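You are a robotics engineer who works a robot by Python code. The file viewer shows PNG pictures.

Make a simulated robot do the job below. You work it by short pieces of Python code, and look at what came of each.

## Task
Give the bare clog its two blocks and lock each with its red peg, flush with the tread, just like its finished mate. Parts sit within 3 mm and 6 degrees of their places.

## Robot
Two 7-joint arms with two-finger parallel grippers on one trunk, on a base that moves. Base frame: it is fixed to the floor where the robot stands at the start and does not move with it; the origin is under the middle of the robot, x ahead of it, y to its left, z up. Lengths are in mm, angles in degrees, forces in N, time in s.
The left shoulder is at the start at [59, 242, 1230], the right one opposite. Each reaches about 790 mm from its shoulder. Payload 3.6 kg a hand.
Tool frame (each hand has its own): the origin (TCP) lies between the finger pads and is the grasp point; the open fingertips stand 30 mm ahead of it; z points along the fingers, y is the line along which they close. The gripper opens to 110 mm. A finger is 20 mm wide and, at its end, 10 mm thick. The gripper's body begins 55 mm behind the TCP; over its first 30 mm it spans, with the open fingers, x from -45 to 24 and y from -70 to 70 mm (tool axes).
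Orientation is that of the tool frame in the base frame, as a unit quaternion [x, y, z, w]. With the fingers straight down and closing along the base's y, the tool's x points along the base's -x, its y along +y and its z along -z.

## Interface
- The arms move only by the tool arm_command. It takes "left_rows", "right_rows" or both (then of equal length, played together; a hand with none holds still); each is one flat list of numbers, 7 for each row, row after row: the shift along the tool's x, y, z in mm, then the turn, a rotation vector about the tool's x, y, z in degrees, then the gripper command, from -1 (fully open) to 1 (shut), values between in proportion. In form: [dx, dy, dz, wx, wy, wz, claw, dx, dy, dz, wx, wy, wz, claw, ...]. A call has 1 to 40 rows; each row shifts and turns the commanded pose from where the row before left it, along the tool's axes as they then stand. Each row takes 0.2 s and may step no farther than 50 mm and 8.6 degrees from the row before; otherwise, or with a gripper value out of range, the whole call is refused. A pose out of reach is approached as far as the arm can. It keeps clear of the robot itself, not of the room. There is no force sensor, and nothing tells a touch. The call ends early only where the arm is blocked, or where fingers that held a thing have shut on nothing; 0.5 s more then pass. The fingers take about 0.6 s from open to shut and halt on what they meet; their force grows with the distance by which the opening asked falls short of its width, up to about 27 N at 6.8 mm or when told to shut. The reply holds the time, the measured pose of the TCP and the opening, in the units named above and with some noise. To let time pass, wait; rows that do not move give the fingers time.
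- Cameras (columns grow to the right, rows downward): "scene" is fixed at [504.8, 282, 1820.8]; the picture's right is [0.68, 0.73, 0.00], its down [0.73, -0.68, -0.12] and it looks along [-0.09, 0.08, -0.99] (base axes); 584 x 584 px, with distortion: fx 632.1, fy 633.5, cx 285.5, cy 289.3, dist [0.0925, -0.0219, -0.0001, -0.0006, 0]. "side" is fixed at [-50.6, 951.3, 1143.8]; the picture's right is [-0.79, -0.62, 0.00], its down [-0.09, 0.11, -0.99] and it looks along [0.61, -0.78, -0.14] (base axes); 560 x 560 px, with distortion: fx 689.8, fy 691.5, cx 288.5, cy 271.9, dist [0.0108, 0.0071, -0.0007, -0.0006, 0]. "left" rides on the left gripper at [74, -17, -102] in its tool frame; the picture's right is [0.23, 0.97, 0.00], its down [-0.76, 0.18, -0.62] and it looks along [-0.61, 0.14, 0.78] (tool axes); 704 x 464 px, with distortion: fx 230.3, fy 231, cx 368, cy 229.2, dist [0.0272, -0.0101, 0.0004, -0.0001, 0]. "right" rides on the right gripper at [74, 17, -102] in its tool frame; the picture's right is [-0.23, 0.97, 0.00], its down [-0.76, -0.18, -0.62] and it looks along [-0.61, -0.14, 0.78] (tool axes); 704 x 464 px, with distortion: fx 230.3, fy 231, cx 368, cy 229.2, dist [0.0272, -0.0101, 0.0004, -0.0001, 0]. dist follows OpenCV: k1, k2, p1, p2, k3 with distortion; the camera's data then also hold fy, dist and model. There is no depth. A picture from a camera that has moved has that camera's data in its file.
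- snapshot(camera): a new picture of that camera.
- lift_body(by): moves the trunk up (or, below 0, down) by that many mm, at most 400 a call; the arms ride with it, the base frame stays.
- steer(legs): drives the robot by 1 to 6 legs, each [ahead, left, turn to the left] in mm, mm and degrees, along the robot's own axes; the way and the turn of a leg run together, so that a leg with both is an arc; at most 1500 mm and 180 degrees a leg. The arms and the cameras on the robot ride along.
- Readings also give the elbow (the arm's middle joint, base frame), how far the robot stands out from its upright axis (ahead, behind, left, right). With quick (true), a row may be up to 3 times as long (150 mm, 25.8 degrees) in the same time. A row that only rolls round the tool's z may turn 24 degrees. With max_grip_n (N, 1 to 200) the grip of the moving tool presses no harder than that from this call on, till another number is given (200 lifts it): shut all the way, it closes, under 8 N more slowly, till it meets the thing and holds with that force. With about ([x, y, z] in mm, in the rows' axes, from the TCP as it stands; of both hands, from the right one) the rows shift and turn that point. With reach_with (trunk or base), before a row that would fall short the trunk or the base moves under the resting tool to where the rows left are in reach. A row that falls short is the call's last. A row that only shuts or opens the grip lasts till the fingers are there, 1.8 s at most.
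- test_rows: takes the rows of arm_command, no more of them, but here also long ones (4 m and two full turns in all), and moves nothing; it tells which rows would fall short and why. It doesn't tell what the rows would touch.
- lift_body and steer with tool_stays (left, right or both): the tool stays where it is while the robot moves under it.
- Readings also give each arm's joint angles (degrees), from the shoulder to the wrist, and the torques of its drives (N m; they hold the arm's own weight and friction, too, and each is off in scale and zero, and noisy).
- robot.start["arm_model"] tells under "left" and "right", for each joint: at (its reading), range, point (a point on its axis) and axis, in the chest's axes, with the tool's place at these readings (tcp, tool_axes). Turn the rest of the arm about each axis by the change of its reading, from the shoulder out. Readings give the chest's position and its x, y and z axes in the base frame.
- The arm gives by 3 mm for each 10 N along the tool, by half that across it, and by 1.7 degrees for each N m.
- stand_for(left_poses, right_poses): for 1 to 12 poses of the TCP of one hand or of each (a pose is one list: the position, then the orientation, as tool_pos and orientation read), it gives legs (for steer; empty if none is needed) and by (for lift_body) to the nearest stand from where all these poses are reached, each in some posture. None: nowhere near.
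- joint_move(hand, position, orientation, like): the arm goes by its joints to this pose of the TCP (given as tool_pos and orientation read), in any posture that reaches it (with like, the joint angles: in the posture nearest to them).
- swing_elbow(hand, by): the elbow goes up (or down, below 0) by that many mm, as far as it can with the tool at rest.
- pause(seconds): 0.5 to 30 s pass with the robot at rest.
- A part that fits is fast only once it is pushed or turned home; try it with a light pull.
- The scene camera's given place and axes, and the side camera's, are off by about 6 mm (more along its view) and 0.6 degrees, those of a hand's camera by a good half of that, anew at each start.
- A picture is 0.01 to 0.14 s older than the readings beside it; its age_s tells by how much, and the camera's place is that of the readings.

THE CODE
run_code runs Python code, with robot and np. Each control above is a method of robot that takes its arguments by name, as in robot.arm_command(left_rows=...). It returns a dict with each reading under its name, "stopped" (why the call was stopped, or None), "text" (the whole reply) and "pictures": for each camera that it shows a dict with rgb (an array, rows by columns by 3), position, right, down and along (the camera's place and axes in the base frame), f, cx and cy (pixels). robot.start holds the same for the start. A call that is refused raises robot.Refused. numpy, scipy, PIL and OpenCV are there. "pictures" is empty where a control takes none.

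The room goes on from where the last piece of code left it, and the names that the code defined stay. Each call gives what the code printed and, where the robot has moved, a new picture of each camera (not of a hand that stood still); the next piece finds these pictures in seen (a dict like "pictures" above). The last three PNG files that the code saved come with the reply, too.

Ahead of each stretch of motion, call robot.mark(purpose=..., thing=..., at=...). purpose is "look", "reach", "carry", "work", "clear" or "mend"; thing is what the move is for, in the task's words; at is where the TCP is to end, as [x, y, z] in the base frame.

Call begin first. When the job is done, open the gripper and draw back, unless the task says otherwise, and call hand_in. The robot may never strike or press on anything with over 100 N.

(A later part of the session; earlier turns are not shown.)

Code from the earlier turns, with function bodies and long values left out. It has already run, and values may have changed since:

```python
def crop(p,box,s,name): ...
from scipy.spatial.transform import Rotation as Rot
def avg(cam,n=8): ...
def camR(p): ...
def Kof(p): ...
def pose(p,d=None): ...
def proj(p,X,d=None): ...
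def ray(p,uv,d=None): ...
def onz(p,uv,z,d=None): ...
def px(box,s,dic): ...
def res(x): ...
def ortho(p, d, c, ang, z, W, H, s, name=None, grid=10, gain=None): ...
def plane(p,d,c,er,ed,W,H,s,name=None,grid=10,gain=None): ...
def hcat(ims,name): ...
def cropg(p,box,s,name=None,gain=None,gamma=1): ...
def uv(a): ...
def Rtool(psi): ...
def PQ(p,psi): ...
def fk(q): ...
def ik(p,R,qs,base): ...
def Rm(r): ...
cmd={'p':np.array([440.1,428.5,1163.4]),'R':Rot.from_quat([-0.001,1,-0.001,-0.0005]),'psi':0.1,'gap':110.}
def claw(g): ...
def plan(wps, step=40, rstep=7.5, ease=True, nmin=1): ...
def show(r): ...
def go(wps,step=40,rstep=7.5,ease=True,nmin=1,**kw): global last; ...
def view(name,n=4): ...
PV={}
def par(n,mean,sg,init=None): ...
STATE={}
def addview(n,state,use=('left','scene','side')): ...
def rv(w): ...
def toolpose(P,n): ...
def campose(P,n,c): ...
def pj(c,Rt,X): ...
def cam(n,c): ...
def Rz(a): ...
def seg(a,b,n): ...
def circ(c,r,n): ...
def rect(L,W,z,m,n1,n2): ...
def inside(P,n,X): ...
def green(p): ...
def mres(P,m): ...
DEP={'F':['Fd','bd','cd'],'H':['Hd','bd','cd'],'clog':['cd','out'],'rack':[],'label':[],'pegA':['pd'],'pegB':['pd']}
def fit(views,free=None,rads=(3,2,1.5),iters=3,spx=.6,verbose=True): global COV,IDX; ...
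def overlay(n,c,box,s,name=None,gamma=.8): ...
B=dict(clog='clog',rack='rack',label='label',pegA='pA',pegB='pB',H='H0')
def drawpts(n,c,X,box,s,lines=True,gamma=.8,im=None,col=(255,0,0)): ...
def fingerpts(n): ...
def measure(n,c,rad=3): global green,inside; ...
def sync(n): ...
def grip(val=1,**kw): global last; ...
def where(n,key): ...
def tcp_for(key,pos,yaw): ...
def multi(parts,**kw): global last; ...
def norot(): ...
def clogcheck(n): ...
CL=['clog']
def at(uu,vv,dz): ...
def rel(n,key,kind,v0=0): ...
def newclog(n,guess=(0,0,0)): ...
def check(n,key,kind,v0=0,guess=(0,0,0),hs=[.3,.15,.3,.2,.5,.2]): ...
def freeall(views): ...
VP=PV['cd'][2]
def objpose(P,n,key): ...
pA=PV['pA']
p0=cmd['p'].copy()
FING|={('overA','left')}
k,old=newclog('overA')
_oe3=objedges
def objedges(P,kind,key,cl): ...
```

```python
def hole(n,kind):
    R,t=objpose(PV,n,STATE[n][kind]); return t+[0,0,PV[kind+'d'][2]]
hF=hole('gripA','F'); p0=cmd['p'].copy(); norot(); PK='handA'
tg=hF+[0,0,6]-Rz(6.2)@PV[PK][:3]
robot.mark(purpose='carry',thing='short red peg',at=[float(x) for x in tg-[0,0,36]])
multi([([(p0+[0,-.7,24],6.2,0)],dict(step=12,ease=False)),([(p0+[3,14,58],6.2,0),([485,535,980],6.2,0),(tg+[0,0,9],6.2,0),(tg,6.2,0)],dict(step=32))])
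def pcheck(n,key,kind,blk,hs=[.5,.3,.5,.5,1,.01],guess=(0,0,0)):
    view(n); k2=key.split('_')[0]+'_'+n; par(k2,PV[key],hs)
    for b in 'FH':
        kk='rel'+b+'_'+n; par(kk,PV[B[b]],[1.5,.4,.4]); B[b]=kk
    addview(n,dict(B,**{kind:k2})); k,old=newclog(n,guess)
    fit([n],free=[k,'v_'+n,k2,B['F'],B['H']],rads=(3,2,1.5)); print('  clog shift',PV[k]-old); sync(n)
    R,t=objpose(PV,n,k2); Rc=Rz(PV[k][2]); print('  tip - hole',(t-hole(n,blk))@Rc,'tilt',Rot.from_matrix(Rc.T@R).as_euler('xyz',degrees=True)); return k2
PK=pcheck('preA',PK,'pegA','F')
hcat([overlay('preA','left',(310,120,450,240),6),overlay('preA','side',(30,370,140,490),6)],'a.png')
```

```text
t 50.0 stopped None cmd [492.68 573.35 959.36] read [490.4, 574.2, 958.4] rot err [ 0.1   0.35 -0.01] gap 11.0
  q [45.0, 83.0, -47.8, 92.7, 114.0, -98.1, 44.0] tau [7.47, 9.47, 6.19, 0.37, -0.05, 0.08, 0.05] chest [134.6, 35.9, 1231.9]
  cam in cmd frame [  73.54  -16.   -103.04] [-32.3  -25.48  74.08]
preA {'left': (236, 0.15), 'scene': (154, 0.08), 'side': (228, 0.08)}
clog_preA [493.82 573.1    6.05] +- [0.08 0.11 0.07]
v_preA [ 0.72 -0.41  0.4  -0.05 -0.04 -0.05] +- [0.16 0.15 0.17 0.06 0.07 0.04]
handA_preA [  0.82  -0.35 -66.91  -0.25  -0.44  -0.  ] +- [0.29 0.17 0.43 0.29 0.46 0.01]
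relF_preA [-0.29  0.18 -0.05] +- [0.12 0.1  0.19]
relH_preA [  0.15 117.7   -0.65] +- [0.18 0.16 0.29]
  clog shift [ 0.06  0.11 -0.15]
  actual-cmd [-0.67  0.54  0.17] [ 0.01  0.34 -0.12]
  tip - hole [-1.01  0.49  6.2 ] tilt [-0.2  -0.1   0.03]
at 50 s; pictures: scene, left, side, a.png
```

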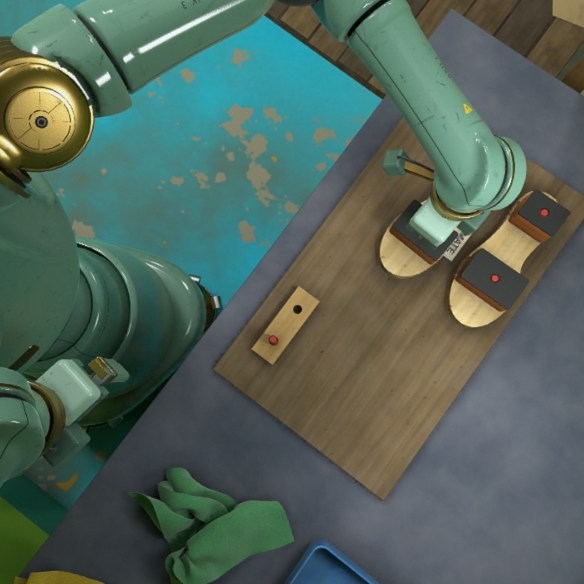

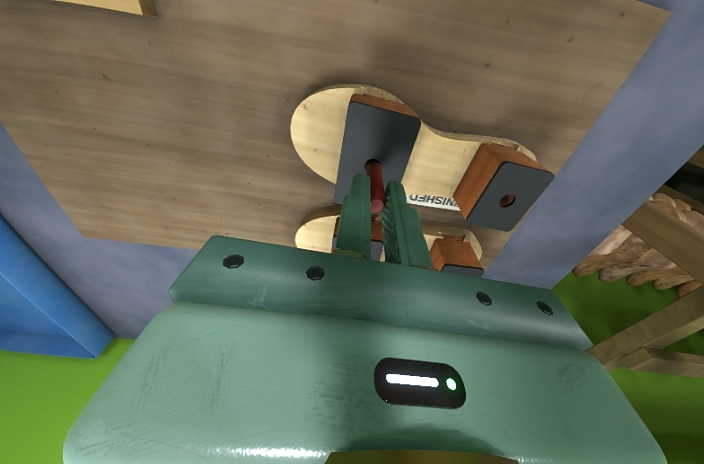

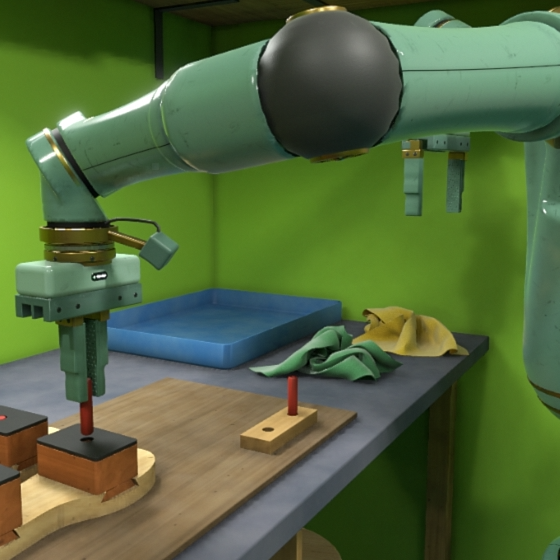

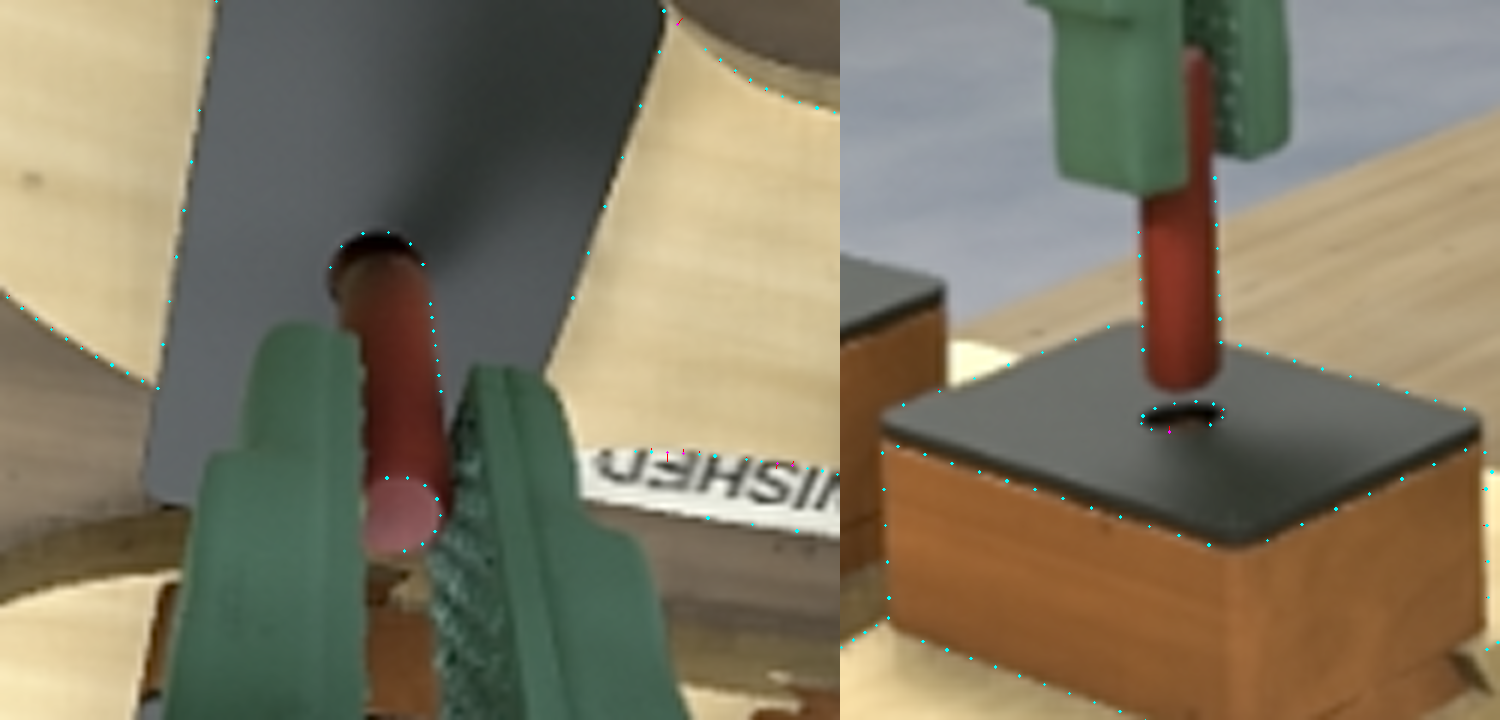

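```python
u,v=uv(PV[CL[0]][2]); norot(); p0=cmd['p']+.9*u-.4*v
robot.mark(purpose='work',thing='short red peg',at=[float(x) for x in p0-[0,0,38]])
go([(p0-[0,0,3],6.2,0),(p0-[0,0,12],6.2,0)],step=4.2,ease=False)
PK=pcheck('inA1',PK,'pegA','F')
hcat([overlay('inA1','left',(310,120,450,240),6),overlay('inA1','side',(30,370,140,490),6)],'a.png')
```

```text
t 51.1 stopped None cmd [492.94 573.58 947.53] read [493.8, 572.7, 945.0] rot err [ 0.1   0.35 -0.01] gap 11.0
  q [44.1, 81.8, -48.3, 91.8, 112.3, -96.3, 43.3] tau [7.67, 9.55, 6.14, -0.03, -0.12, 0.12, 0.0] chest [134.6, 35.9, 1231.8]
  cam in cmd frame [  72.57  -16.64 -102.07] [-32.32 -25.47  74.05]
inA1 {'left': (225, 0.16), 'scene': (146, 0.08), 'side': (218, 0.08)}
clog_inA1 [493.84 573.13   6.06] +- [0.09 0.12 0.07]
v_inA1 [ 0.4  -0.84  0.4  -0.05 -0.02 -0.06] +- [0.15 0.15 0.18 0.07 0.07 0.05]
handA_inA1 [  0.7   -0.35 -66.82  -0.3   -0.32  -0.  ] +- [0.3  0.18 0.42 0.29 0.48 0.01]
relF_inA1 [-0.21 -0.32  0.  ] +- [0.12 0.11 0.21]
relH_inA1 [  0.08 117.63  -0.75] +- [0.17 0.16 0.28]
  clog shift [0.02 0.03 0.01]
  actual-cmd [ 1.09 -1.01 -1.1 ] [ 0.01  0.36 -0.12]
  tip - hole [ 0.62 -0.56 -6.81] tilt [-0.25  0.04  0.02]
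at 51 s; pictures: scene, left, side, a.png
```

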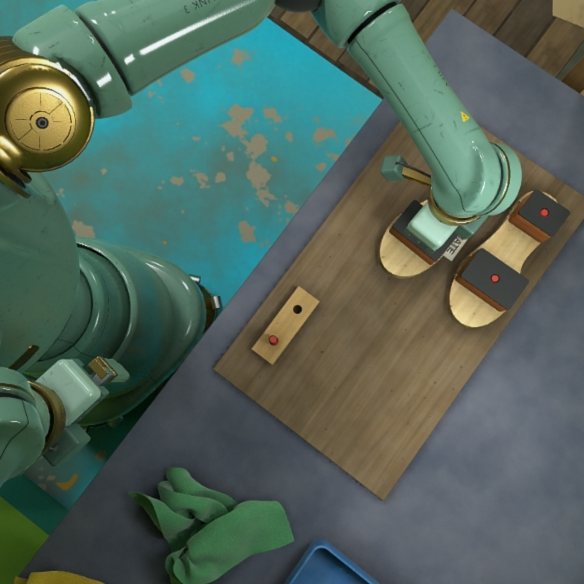

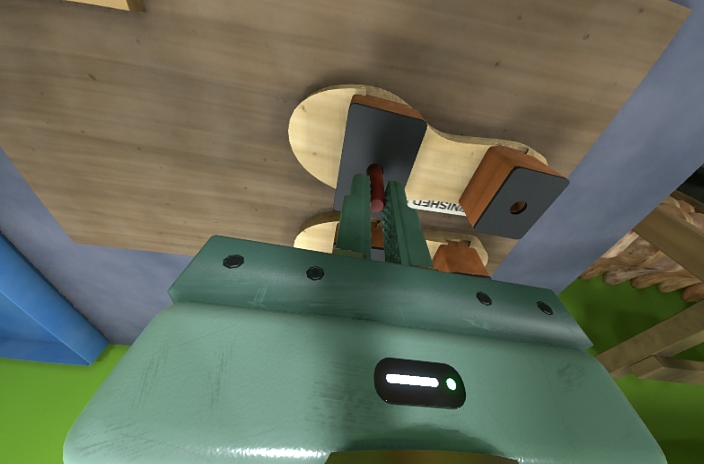

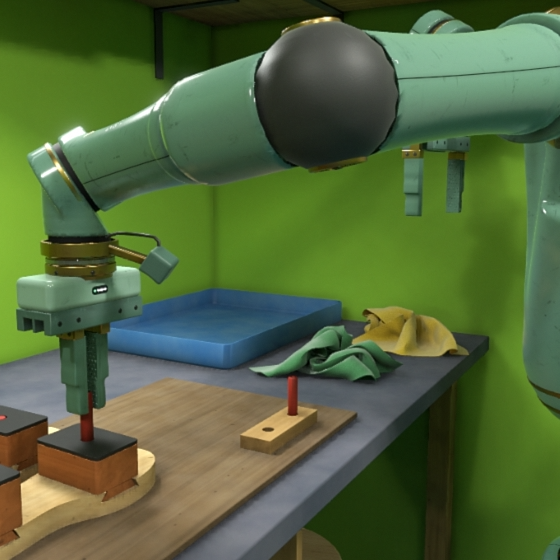

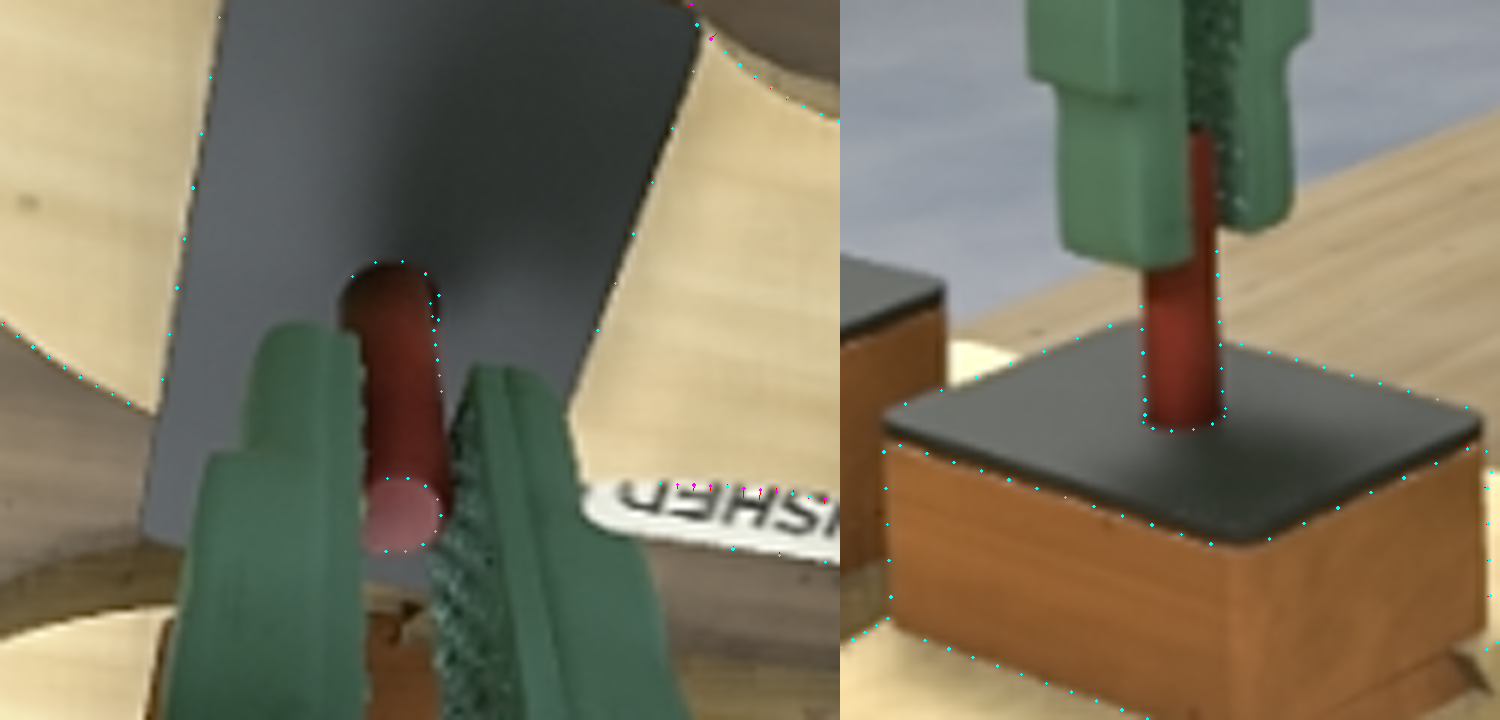

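```python
norot(); p0=cmd['p']-.4*u+.7*v
go([(p0-[0,0,6],6.2,0),(p0-[0,0,25],6.2,0)],step=6.5,ease=False)
PK=pcheck('inA2',PK,'pegA','F')
```

```text
t 52.2 stopped None cmd [493.56 573.22 921.42] read [492.1, 573.0, 920.9] rot err [ 0.1   0.35 -0.01] gap 11.0
  q [41.8, 80.4, -49.2, 90.2, 109.3, -92.2, 41.2] tau [7.52, 9.84, 6.17, 0.12, -0.08, 0.06, 0.06] chest [134.6, 35.9, 1231.8]
  cam in cmd frame [  73.61  -16.87 -102.58] [-32.28 -25.57  74.1 ]
inA2 {'left': (210, 0.15), 'scene': (141, 0.07), 'side': (193, 0.09)}
clog_inA2 [493.85 573.06   6.08] +- [0.09 0.12 0.07]
v_inA2 [ 0.5  -0.52  0.02 -0.05 -0.02 -0.06] +- [0.13 0.14 0.16 0.06 0.07 0.05]
handA_inA2 [  0.71  -0.36 -66.82  -0.29  -0.35  -0.  ] +- [0.45 0.26 0.47 0.32 0.54 0.01]
relF_inA2 [-0.35 -0.08  0.  ] +- [0.12 0.12 0.21]
relH_inA2 [  0.16 117.68  -0.74] +- [0.17 0.16 0.27]
  clog shift [ 0.01 -0.07  0.02]
  actual-cmd [-0.45 -0.58 -0.22] [-0.02  0.33 -0.16]
  tip - hole [ -0.1   -0.61 -32.02] tilt [-0.27 -0.01 -0.04]
at 52 s; pictures: scene, left, side
```

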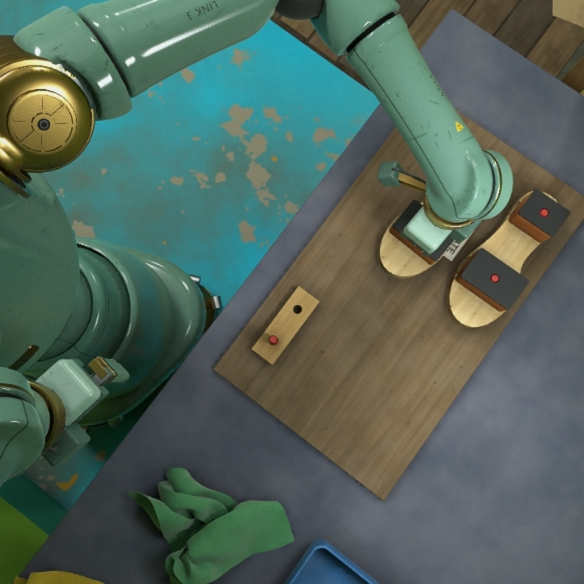

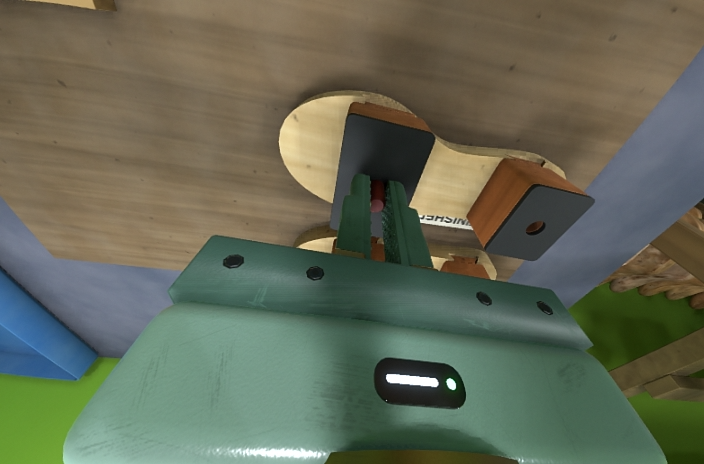

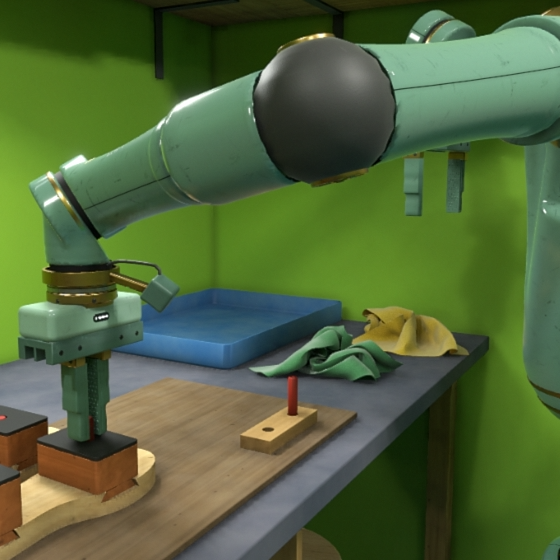

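```python
robot.mark(purpose='clear',thing='short red peg',at=[float(x) for x in cmd['p']])
grip(claw(30))
d=view('relA')
hcat([cropg(d['left'],(310,120,450,240),6,gamma=.7),cropg(d['side'],(30,370,140,490),6,gamma=.7)],'a.png')
```

```text
t 52.7 stopped None cmd [493.12 572.64 921.21] read [491.8, 572.5, 921.3] rot err [0.11 0.02 0.14] gap 29.8
  q [41.8, 80.4, -49.2, 90.4, 109.4, -92.2, 41.3] tau [8.06, 10.44, 6.02, 0.18, 0.04, 0.04, 0.02] chest [134.6, 35.9, 1231.9]
  cam in cmd frame [  72.8   -17.9  -102.98] [-32.63 -25.71  73.75]
at 53 s; pictures: scene, left, side, a.png
```

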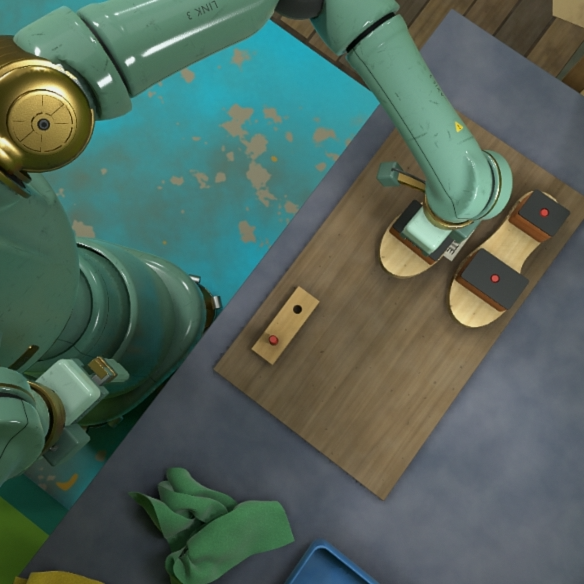

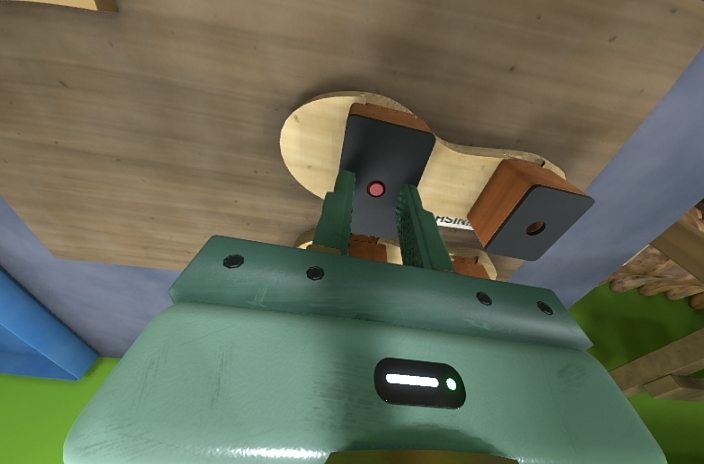

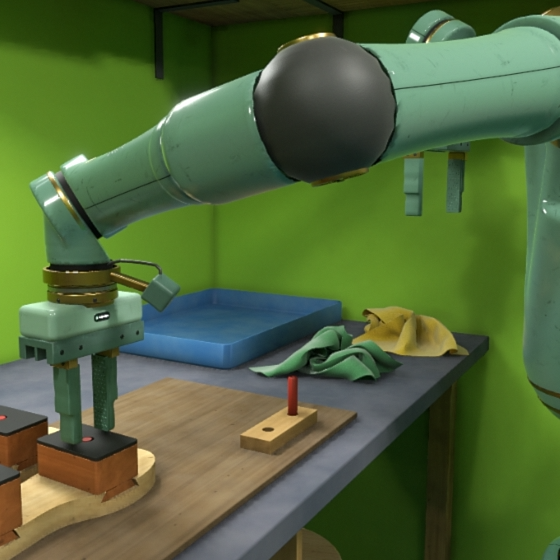

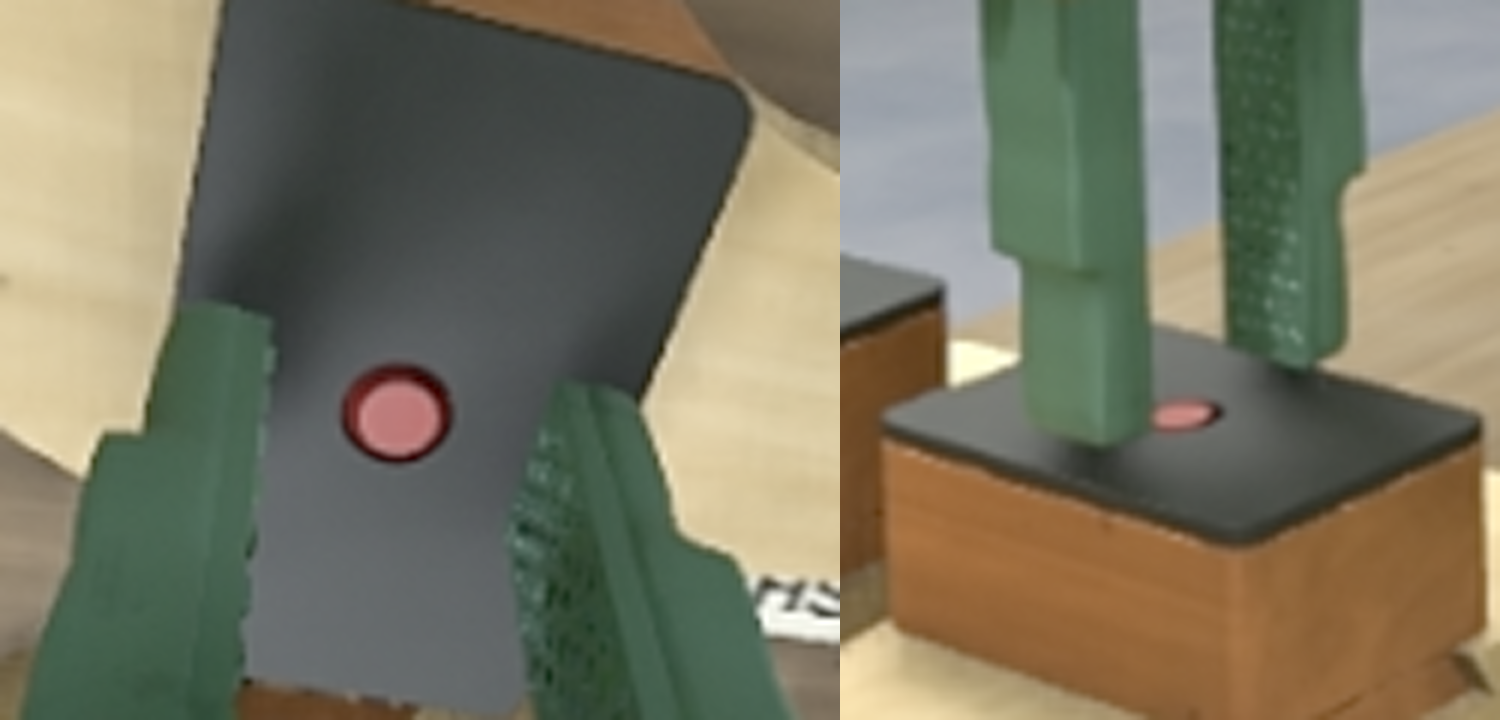

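```python
B.pop('pegA'); pB=PV['pB']; p0=cmd['p'].copy(); norot()
robot.mark(purpose='reach',thing='long red peg',at=[float(pB[0]),float(pB[1]),905.5])
go([(p0+[-1,-6,20],6.2,30),([474,440,962],6.2,32),([pB[0],pB[1],936],6.2,32)],step=36)
view('overB'); par('pB1',PV['pB'],5); addview('overB',dict(B,pegB='pB1'))
fit(['overB'],free=['v_overB','pB1'],rads=(4,2,1.5)); sync('overB')
```

```text
t 55.1 stopped None cmd [454.49 299.71 936.  ] read [454.2, 301.7, 934.2] rot err [ 0.21  0.36 -0.13] gap 29.8
  q [51.4, 60.6, -60.0, 127.1, 106.0, -115.5, 104.6] tau [8.79, 4.71, 5.5, 1.99, -0.03, 0.12, -0.04] chest [134.7, 35.8, 1231.9]
  cam in cmd frame [  71.59  -16.58 -101.5 ] [-32.41 -25.34  74.03]
overB {'left': (217, 0.11), 'scene': (303, 0.14), 'side': (218, 0.09)}
v_overB [-0.21 -0.3   0.25 -0.02 -0.01 -0.05] +- [0.16 0.17 0.27 0.04 0.07 0.03]
pB1 [454.4  299.76] +- [0.16 0.17]
  actual-cmd [ 0.38  1.13 -1.17] [ 0.16  0.39 -0.13]
at 55 s; pictures: scene, left, side
```

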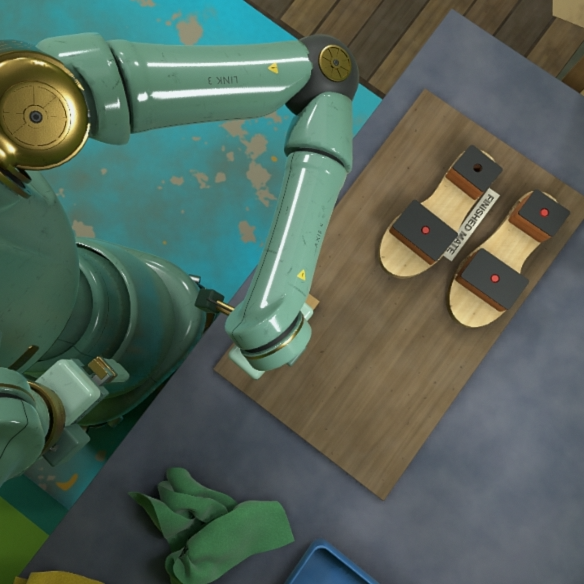

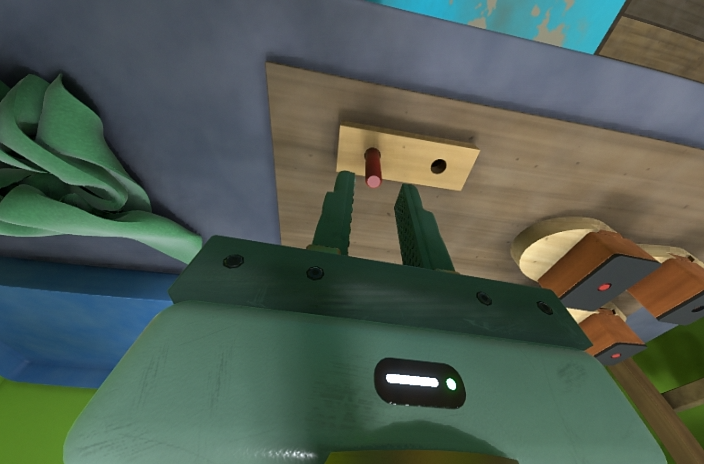

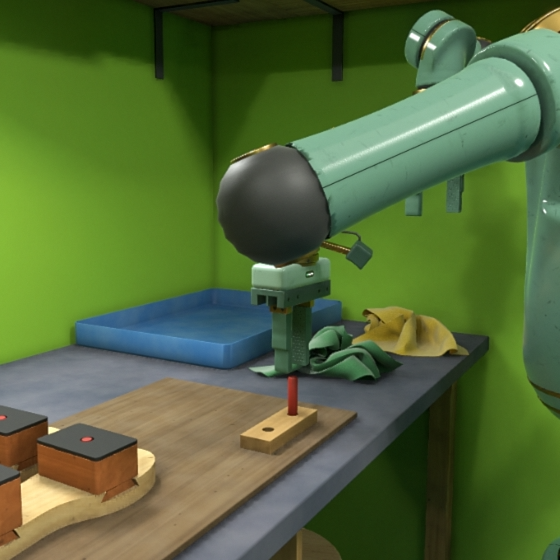

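```python
go([([454.5,299.9,905.5],6.2,24)],step=16)
grip(max_grip_n=15)
view('gripB'); par('handB',[0,0,-77,0,0,0],[2,.5,2,.5,1,.01]); addview('gripB',dict(B,pegB='handB'))
fit(['gripB'],free=['v_gripB','handB'],rads=(4,2,1.5)); sync('gripB'); where('gripB','handB')
```

```text
t 56.3 stopped None cmd [454.5 299.9 905.5] read [455.8, 300.0, 905.0] rot err [-0.12  0.11  0.45] gap 23.0
  q [46.9, 59.6, -60.1, 124.8, 99.1, -110.9, 101.1] tau [8.47, 5.07, 5.46, 2.57, -0.02, 0.04, -0.03] chest [134.7, 35.7, 1231.9]
t 57.6 stopped None cmd [454.5 299.9 905.5] read [455.1, 301.6, 905.4] rot err [-0.24  0.22  0.45] gap 10.6
  q [47.0, 59.7, -60.0, 124.8, 99.3, -110.8, 101.0] tau [8.97, 4.21, 4.96, 1.85, -0.02, -0.11, -0.05] chest [134.5, 35.7, 1231.9]
  cam in cmd frame [  71.48  -18.19 -103.  ] [-32.25 -25.73  73.37]
gripB {'left': (146, 0.15), 'scene': (303, 0.14), 'side': (210, 0.09)}
v_gripB [-0.9   0.45  0.25 -0.01  0.02 -0.01] +- [0.15 0.16 0.25 0.05 0.07 0.03]
handB [ -0.78  -0.13 -77.19  -0.05  -0.42  -0.  ] +- [0.46 0.26 0.91 0.33 0.7  0.01]
  actual-cmd [0.36 0.86 0.48] [-0.29  0.19  0.43]
   handB at [453.85 300.15 828.79] roll,pitch,yaw [-0.32 -0.19  6.64]
at 58 s; pictures: scene, left, side
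```

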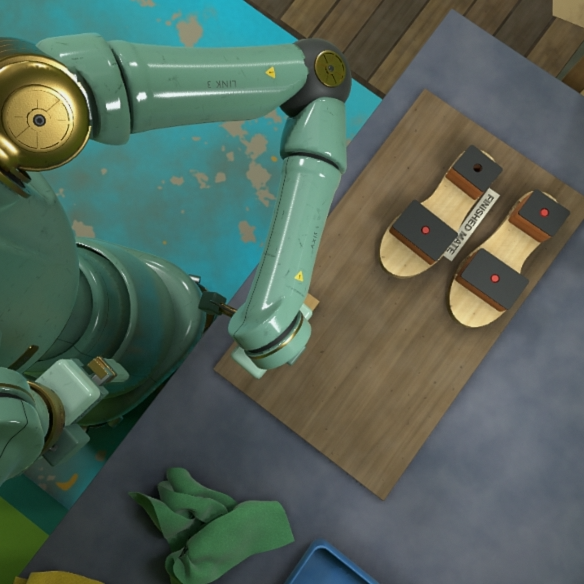

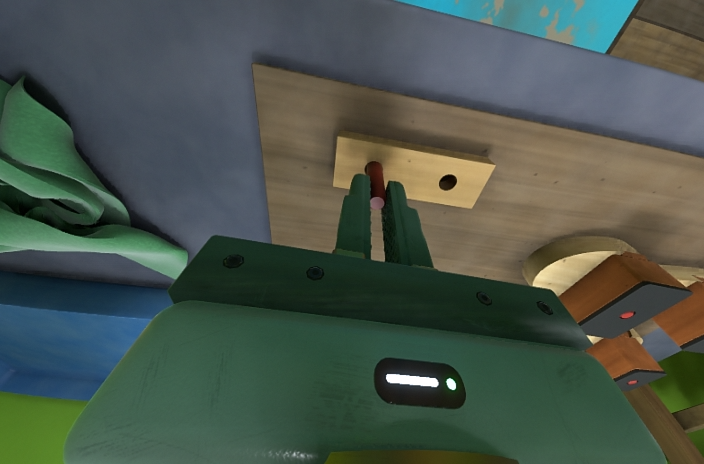

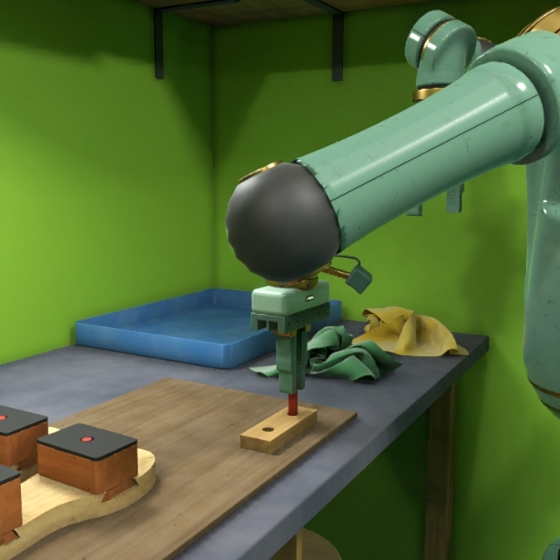

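```python
hH=hole('inA2','H'); p0=cmd['p'].copy(); norot(); PK='handB'
tg=hH+[0,0,6]-Rz(6.2)@PV[PK][:3]
robot.mark(purpose='carry',thing='long red peg',at=[float(x) for x in tg-[0,0,48]])
multi([([(p0+[0,-.5,24],6.2,0)],dict(step=12,ease=False)),([(p0+[2,18,56],6.2,0),([470,520,1000],6.2,0),([479,660,1002],6.2,0),(tg+[0,0,9],6.2,0),(tg,6.2,0)],dict(step=36))])
PK=pcheck('preB',PK,'pegB','H')
hcat([overlay('preB','left',(310,120,450,240),6),overlay('preB','side',(0,380,110,500),6)],'a.png')
```

```text
t 61.3 stopped None cmd [482.3  690.32 979.59] read [477.9, 690.2, 980.4] rot err [-0.35  0.1   0.45] gap 10.6
  q [49.3, 82.4, -46.6, 68.4, 118.4, -102.6, 22.4] tau [7.05, 11.21, 5.56, -0.09, -0.1, 0.09, 0.1] chest [134.5, 35.8, 1231.9]
  cam in cmd frame [  76.94  -15.7  -103.21] [-32.15 -25.85  73.39]
preB {'left': (274, 0.16), 'scene': (299, 0.08), 'side': (201, 0.08)}
clog_preB [493.8  572.98   6.16] +- [0.08 0.11 0.06]
v_preB [ 0.4  -0.6   0.31 -0.03 -0.   -0.01] +- [0.19 0.17 0.18 0.06 0.07 0.06]
handB_preB [ -0.72  -0.17 -77.19  -0.05  -0.39  -0.  ] +- [0.42 0.21 0.47 0.29 0.46 0.01]
relF_preB [-0.24  0.07 -0.03] +- [0.12 0.09 0.17]
relH_preB [  0.11 117.83  -0.68] +- [0.17 0.12 0.28]
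  clog shift [-0.05 -0.08  0.08]
  actual-cmd [-3.61 -0.28  1.12] [-0.43  0.09  0.4 ]
  tip - hole [-3.47 -0.57  7.13] tilt [-0.47 -0.25  0.45]
at 61 s; pictures: scene, left, side, a.png
```

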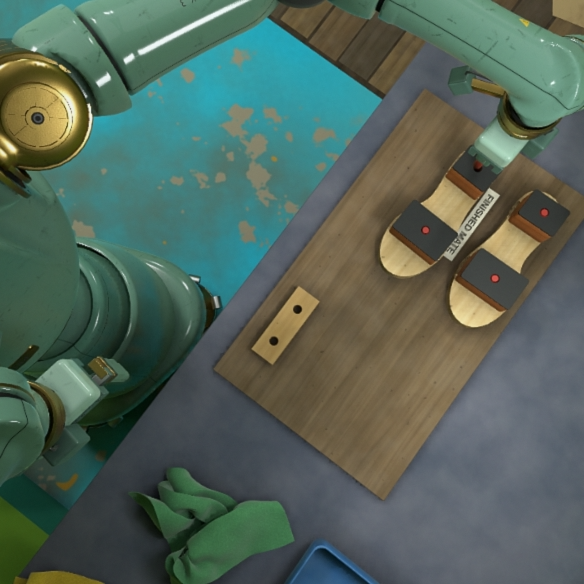

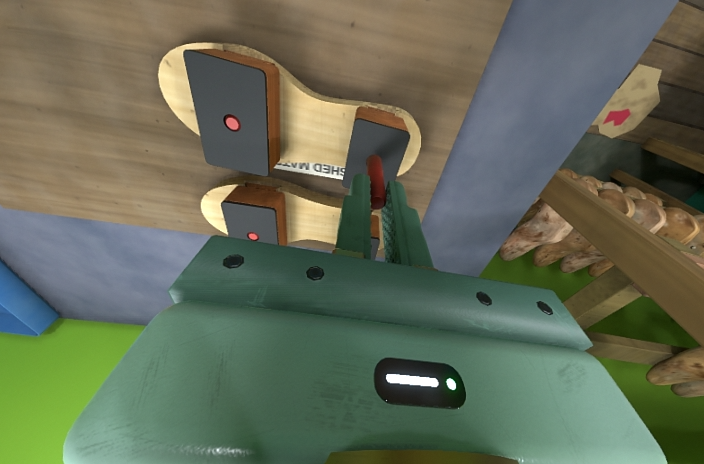

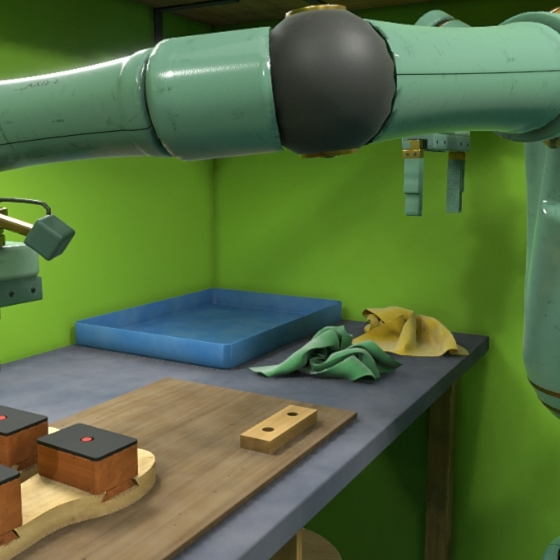

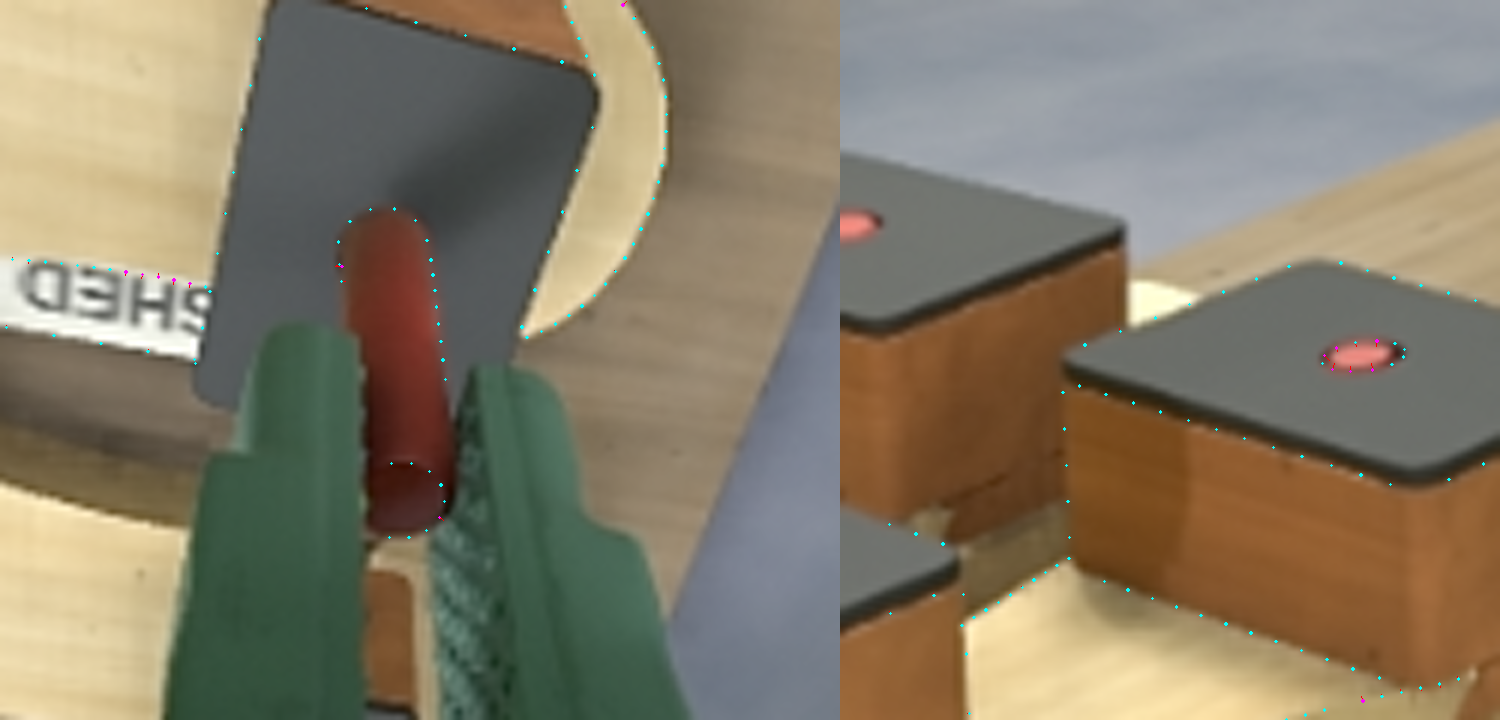

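```python
u,v=uv(PV[CL[0]][2]); norot(); p0=cmd['p']+3.0*u+.5*v
go([(p0-[0,0,4],6.2,0)],step=3,ease=False)
PK=pcheck('preB2',PK,'pegB','H',hs=[.3,.2,.3,.3,.3,.01])
hcat([overlay('preB2','left',(310,120,450,240),6),overlay('preB2','scene',(450,135,510,195),12)],'a.png')
```

```text
t 61.9 stopped None cmd [481.62 690.85 976.71] read [483.0, 691.0, 976.0] rot err [-0.46  0.09  0.34] gap 10.6
  q [49.7, 81.1, -46.5, 66.9, 117.3, -102.7, 22.0] tau [8.34, 10.8, 5.78, 0.17, -0.06, 0.03, 0.07] chest [134.6, 36.0, 1231.8]
  cam in cmd frame [  72.08  -16.06 -101.59] [-32.25 -25.56  73.33]
preB2 {'left': (264, 0.16), 'scene': (298, 0.09), 'side': (201, 0.09)}
clog_preB2 [493.81 572.98   6.16] +- [0.08 0.11 0.06]
v_preB2 [ 0.16 -0.34 -0.66  0.01  0.   -0.  ] +- [0.18 0.16 0.18 0.06 0.07 0.06]
handB_preB2 [ -0.72  -0.16 -77.19  -0.05  -0.39  -0.  ] +- [0.24 0.15 0.28 0.21 0.23 0.01]
relF_preB2 [-0.3   0.07 -0.03] +- [0.12 0.09 0.16]
relH_preB2 [  0.13 117.87  -0.74] +- [0.17 0.12 0.28]
  clog shift [ 0.01 -0.   -0.  ]
  actual-cmd [ 1.41  0.23 -1.46] [-0.36  0.17  0.43]
  tip - hole [0.82 0.09 1.67] tilt [-0.39 -0.18  0.48]
at 62 s; pictures: scene, left, side, a.png
```

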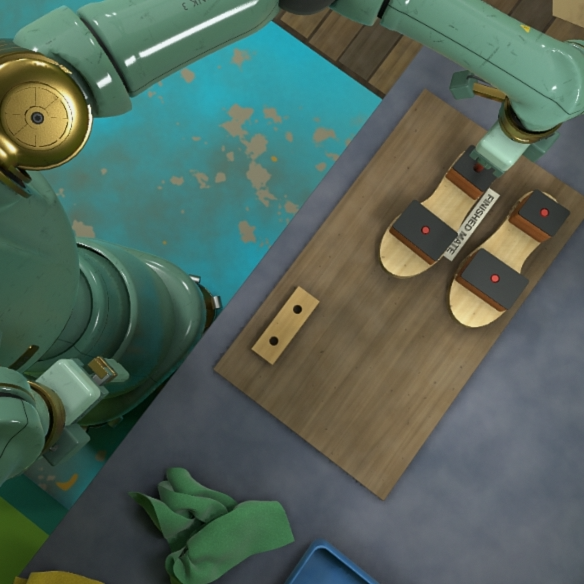

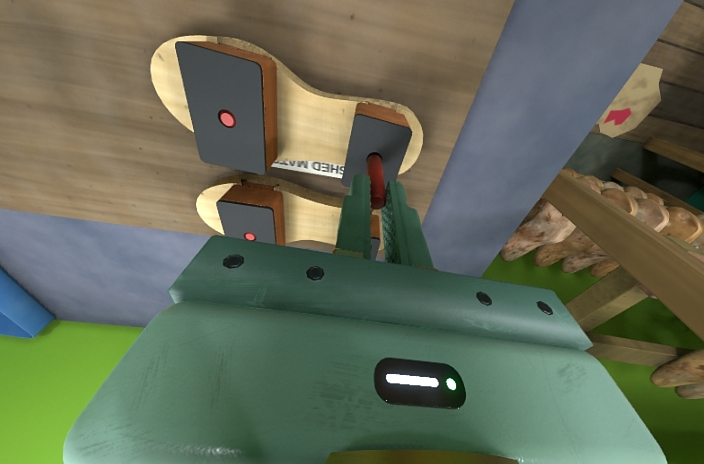

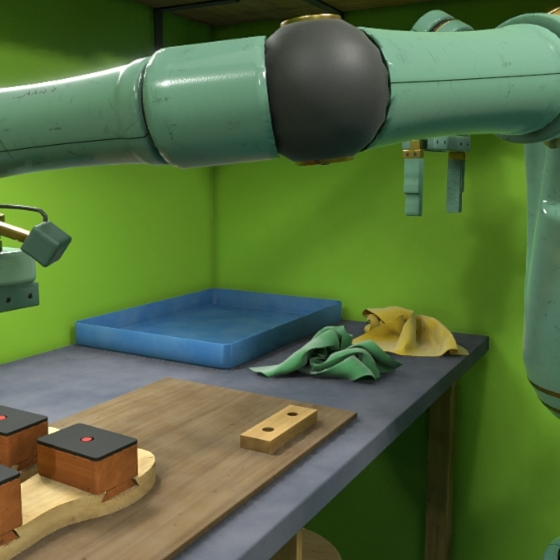

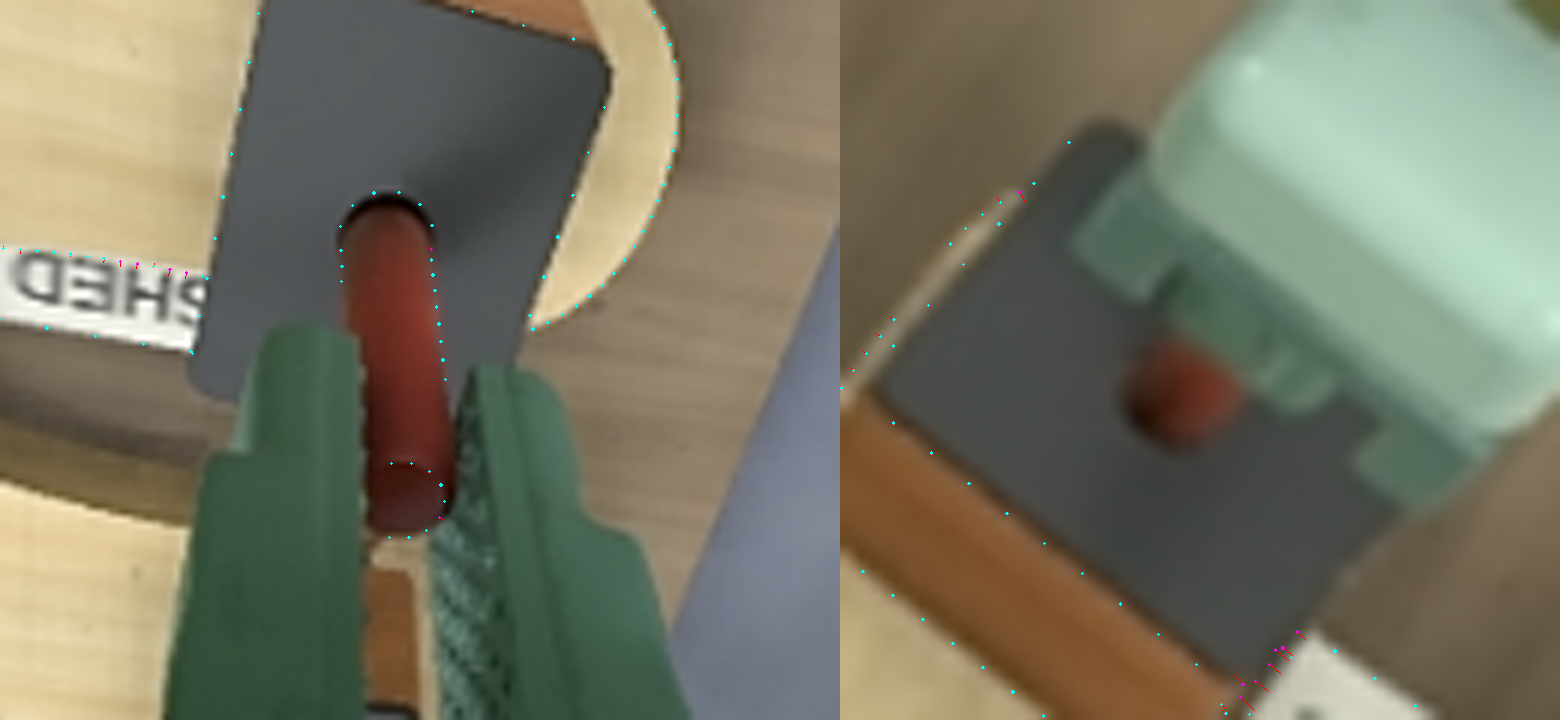

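```python
norot(); p0=cmd['p']-.7*u
robot.mark(purpose='work',thing='long red peg',at=[float(x) for x in p0-[0,0,43]])
go([(p0-[0,0,2.5],6.2,0),(p0-[0,0,11],6.2,0)],step=3.9,ease=False)
PK=pcheck('inB1',PK,'pegB','H',hs=[.3,.2,.3,.3,.3,.01])
```

```text
t 62.8 stopped None cmd [482.34 691.01 964.25] read [484.4, 690.9, 960.9] rot err [-0.46  0.09  0.34] gap 10.6
  q [48.7, 80.1, -46.8, 65.7, 116.3, -100.7, 20.6] tau [8.39, 10.98, 6.05, 0.26, -0.1, 0.09, 0.02] chest [134.6, 36.0, 1231.8]
  cam in cmd frame [  71.5   -16.18 -101.45] [-32.1  -25.63  73.32]
inB1 {'left': (268, 0.18), 'scene': (293, 0.08), 'side': (196, 0.08)}
clog_inB1 [493.8  572.96   6.17] +- [0.08 0.11 0.06]
v_inB1 [-0.05  0.09  0.47 -0.    0.    0.  ] +- [0.17 0.15 0.17 0.06 0.07 0.06]
handB_inB1 [ -0.71  -0.17 -77.19  -0.08  -0.4   -0.  ] +- [0.24 0.16 0.28 0.21 0.23 0.01]
relF_inB1 [-0.25  0.09 -0.08] +- [0.11 0.09 0.16]
relH_inB1 [  1.33 117.85  -0.75] +- [0.15 0.12 0.29]
  clog shift [-0.01 -0.02  0.02]
  actual-cmd [ 1.83  0.44 -1.74] [-0.44  0.18  0.42]
  tip - hole [  0.81   0.25 -11.07] tilt [-0.49 -0.16  0.45]
at 63 s; pictures: scene, left, side
```

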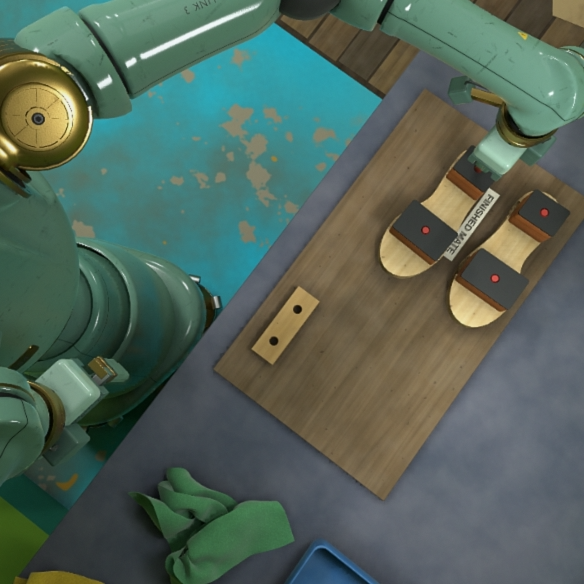

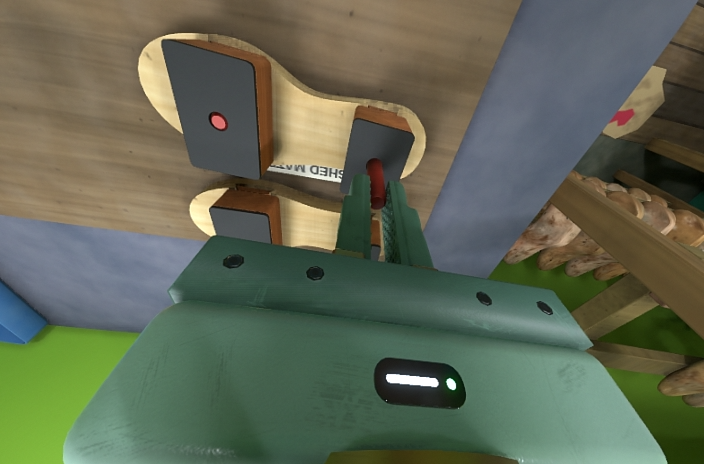

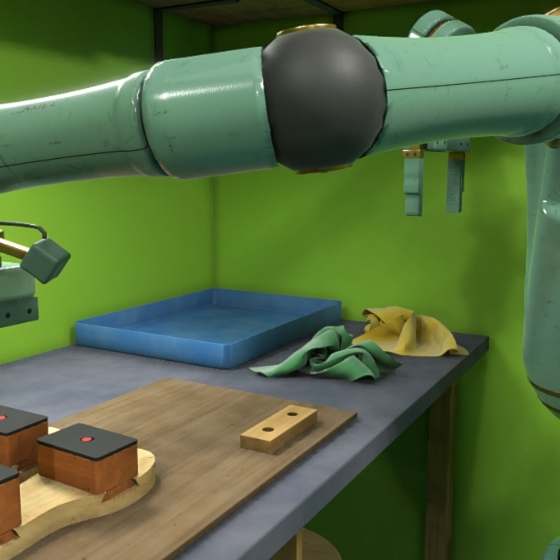

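```python
norot(); p0=cmd['p'].copy()
go([(p0-1.6*u-.2*v-[0,0,12],6.2,0),(p0-2.4*u-.2*v-[0,0,29],6.2,0)],step=6,ease=False)
PK=pcheck('inB2',PK,'pegB','H',hs=[.3,.2,.3,.3,.3,.01])
```

```text
t 64.2 stopped None cmd [481.8  690.99 933.51] read [480.2, 689.5, 933.2] rot err [-0.12  0.11  0.57] gap 10.6
  q [45.3, 79.3, -47.7, 65.4, 114.4, -94.9, 18.4] tau [7.62, 10.03, 5.15, 0.61, 0.35, 0.1, 0.06] chest [134.6, 36.2, 1231.9]
  cam in cmd frame [  74.17  -17.89 -102.29] [-32.36 -25.67  73.27]
inB2 {'left': (229, 0.18), 'scene': (275, 0.09), 'side': (200, 0.09)}
clog_inB2 [493.77 572.98   6.25] +- [0.08 0.11 0.06]
v_inB2 [ 0.57 -0.54  1.35 -0.05 -0.04 -0.03] +- [0.15 0.14 0.16 0.06 0.07 0.06]
handB_inB2 [ -0.72  -0.15 -77.18  -0.13  -0.41  -0.  ] +- [0.25 0.18 0.28 0.22 0.23 0.01]
relF_inB2 [-0.12  0.06 -0.19] +- [0.11 0.09 0.15]
relH_inB2 [ -0.39 117.48  -0.6 ] +- [0.16 0.15 0.33]
  clog shift [-0.03  0.02  0.08]
  actual-cmd [-0.58 -1.56  1.18] [-0.23  0.06  0.53]
  tip - hole [ -0.25  -0.81 -38.88] tilt [-0.36 -0.32  0.48]
at 64 s; pictures: scene, left, side
```

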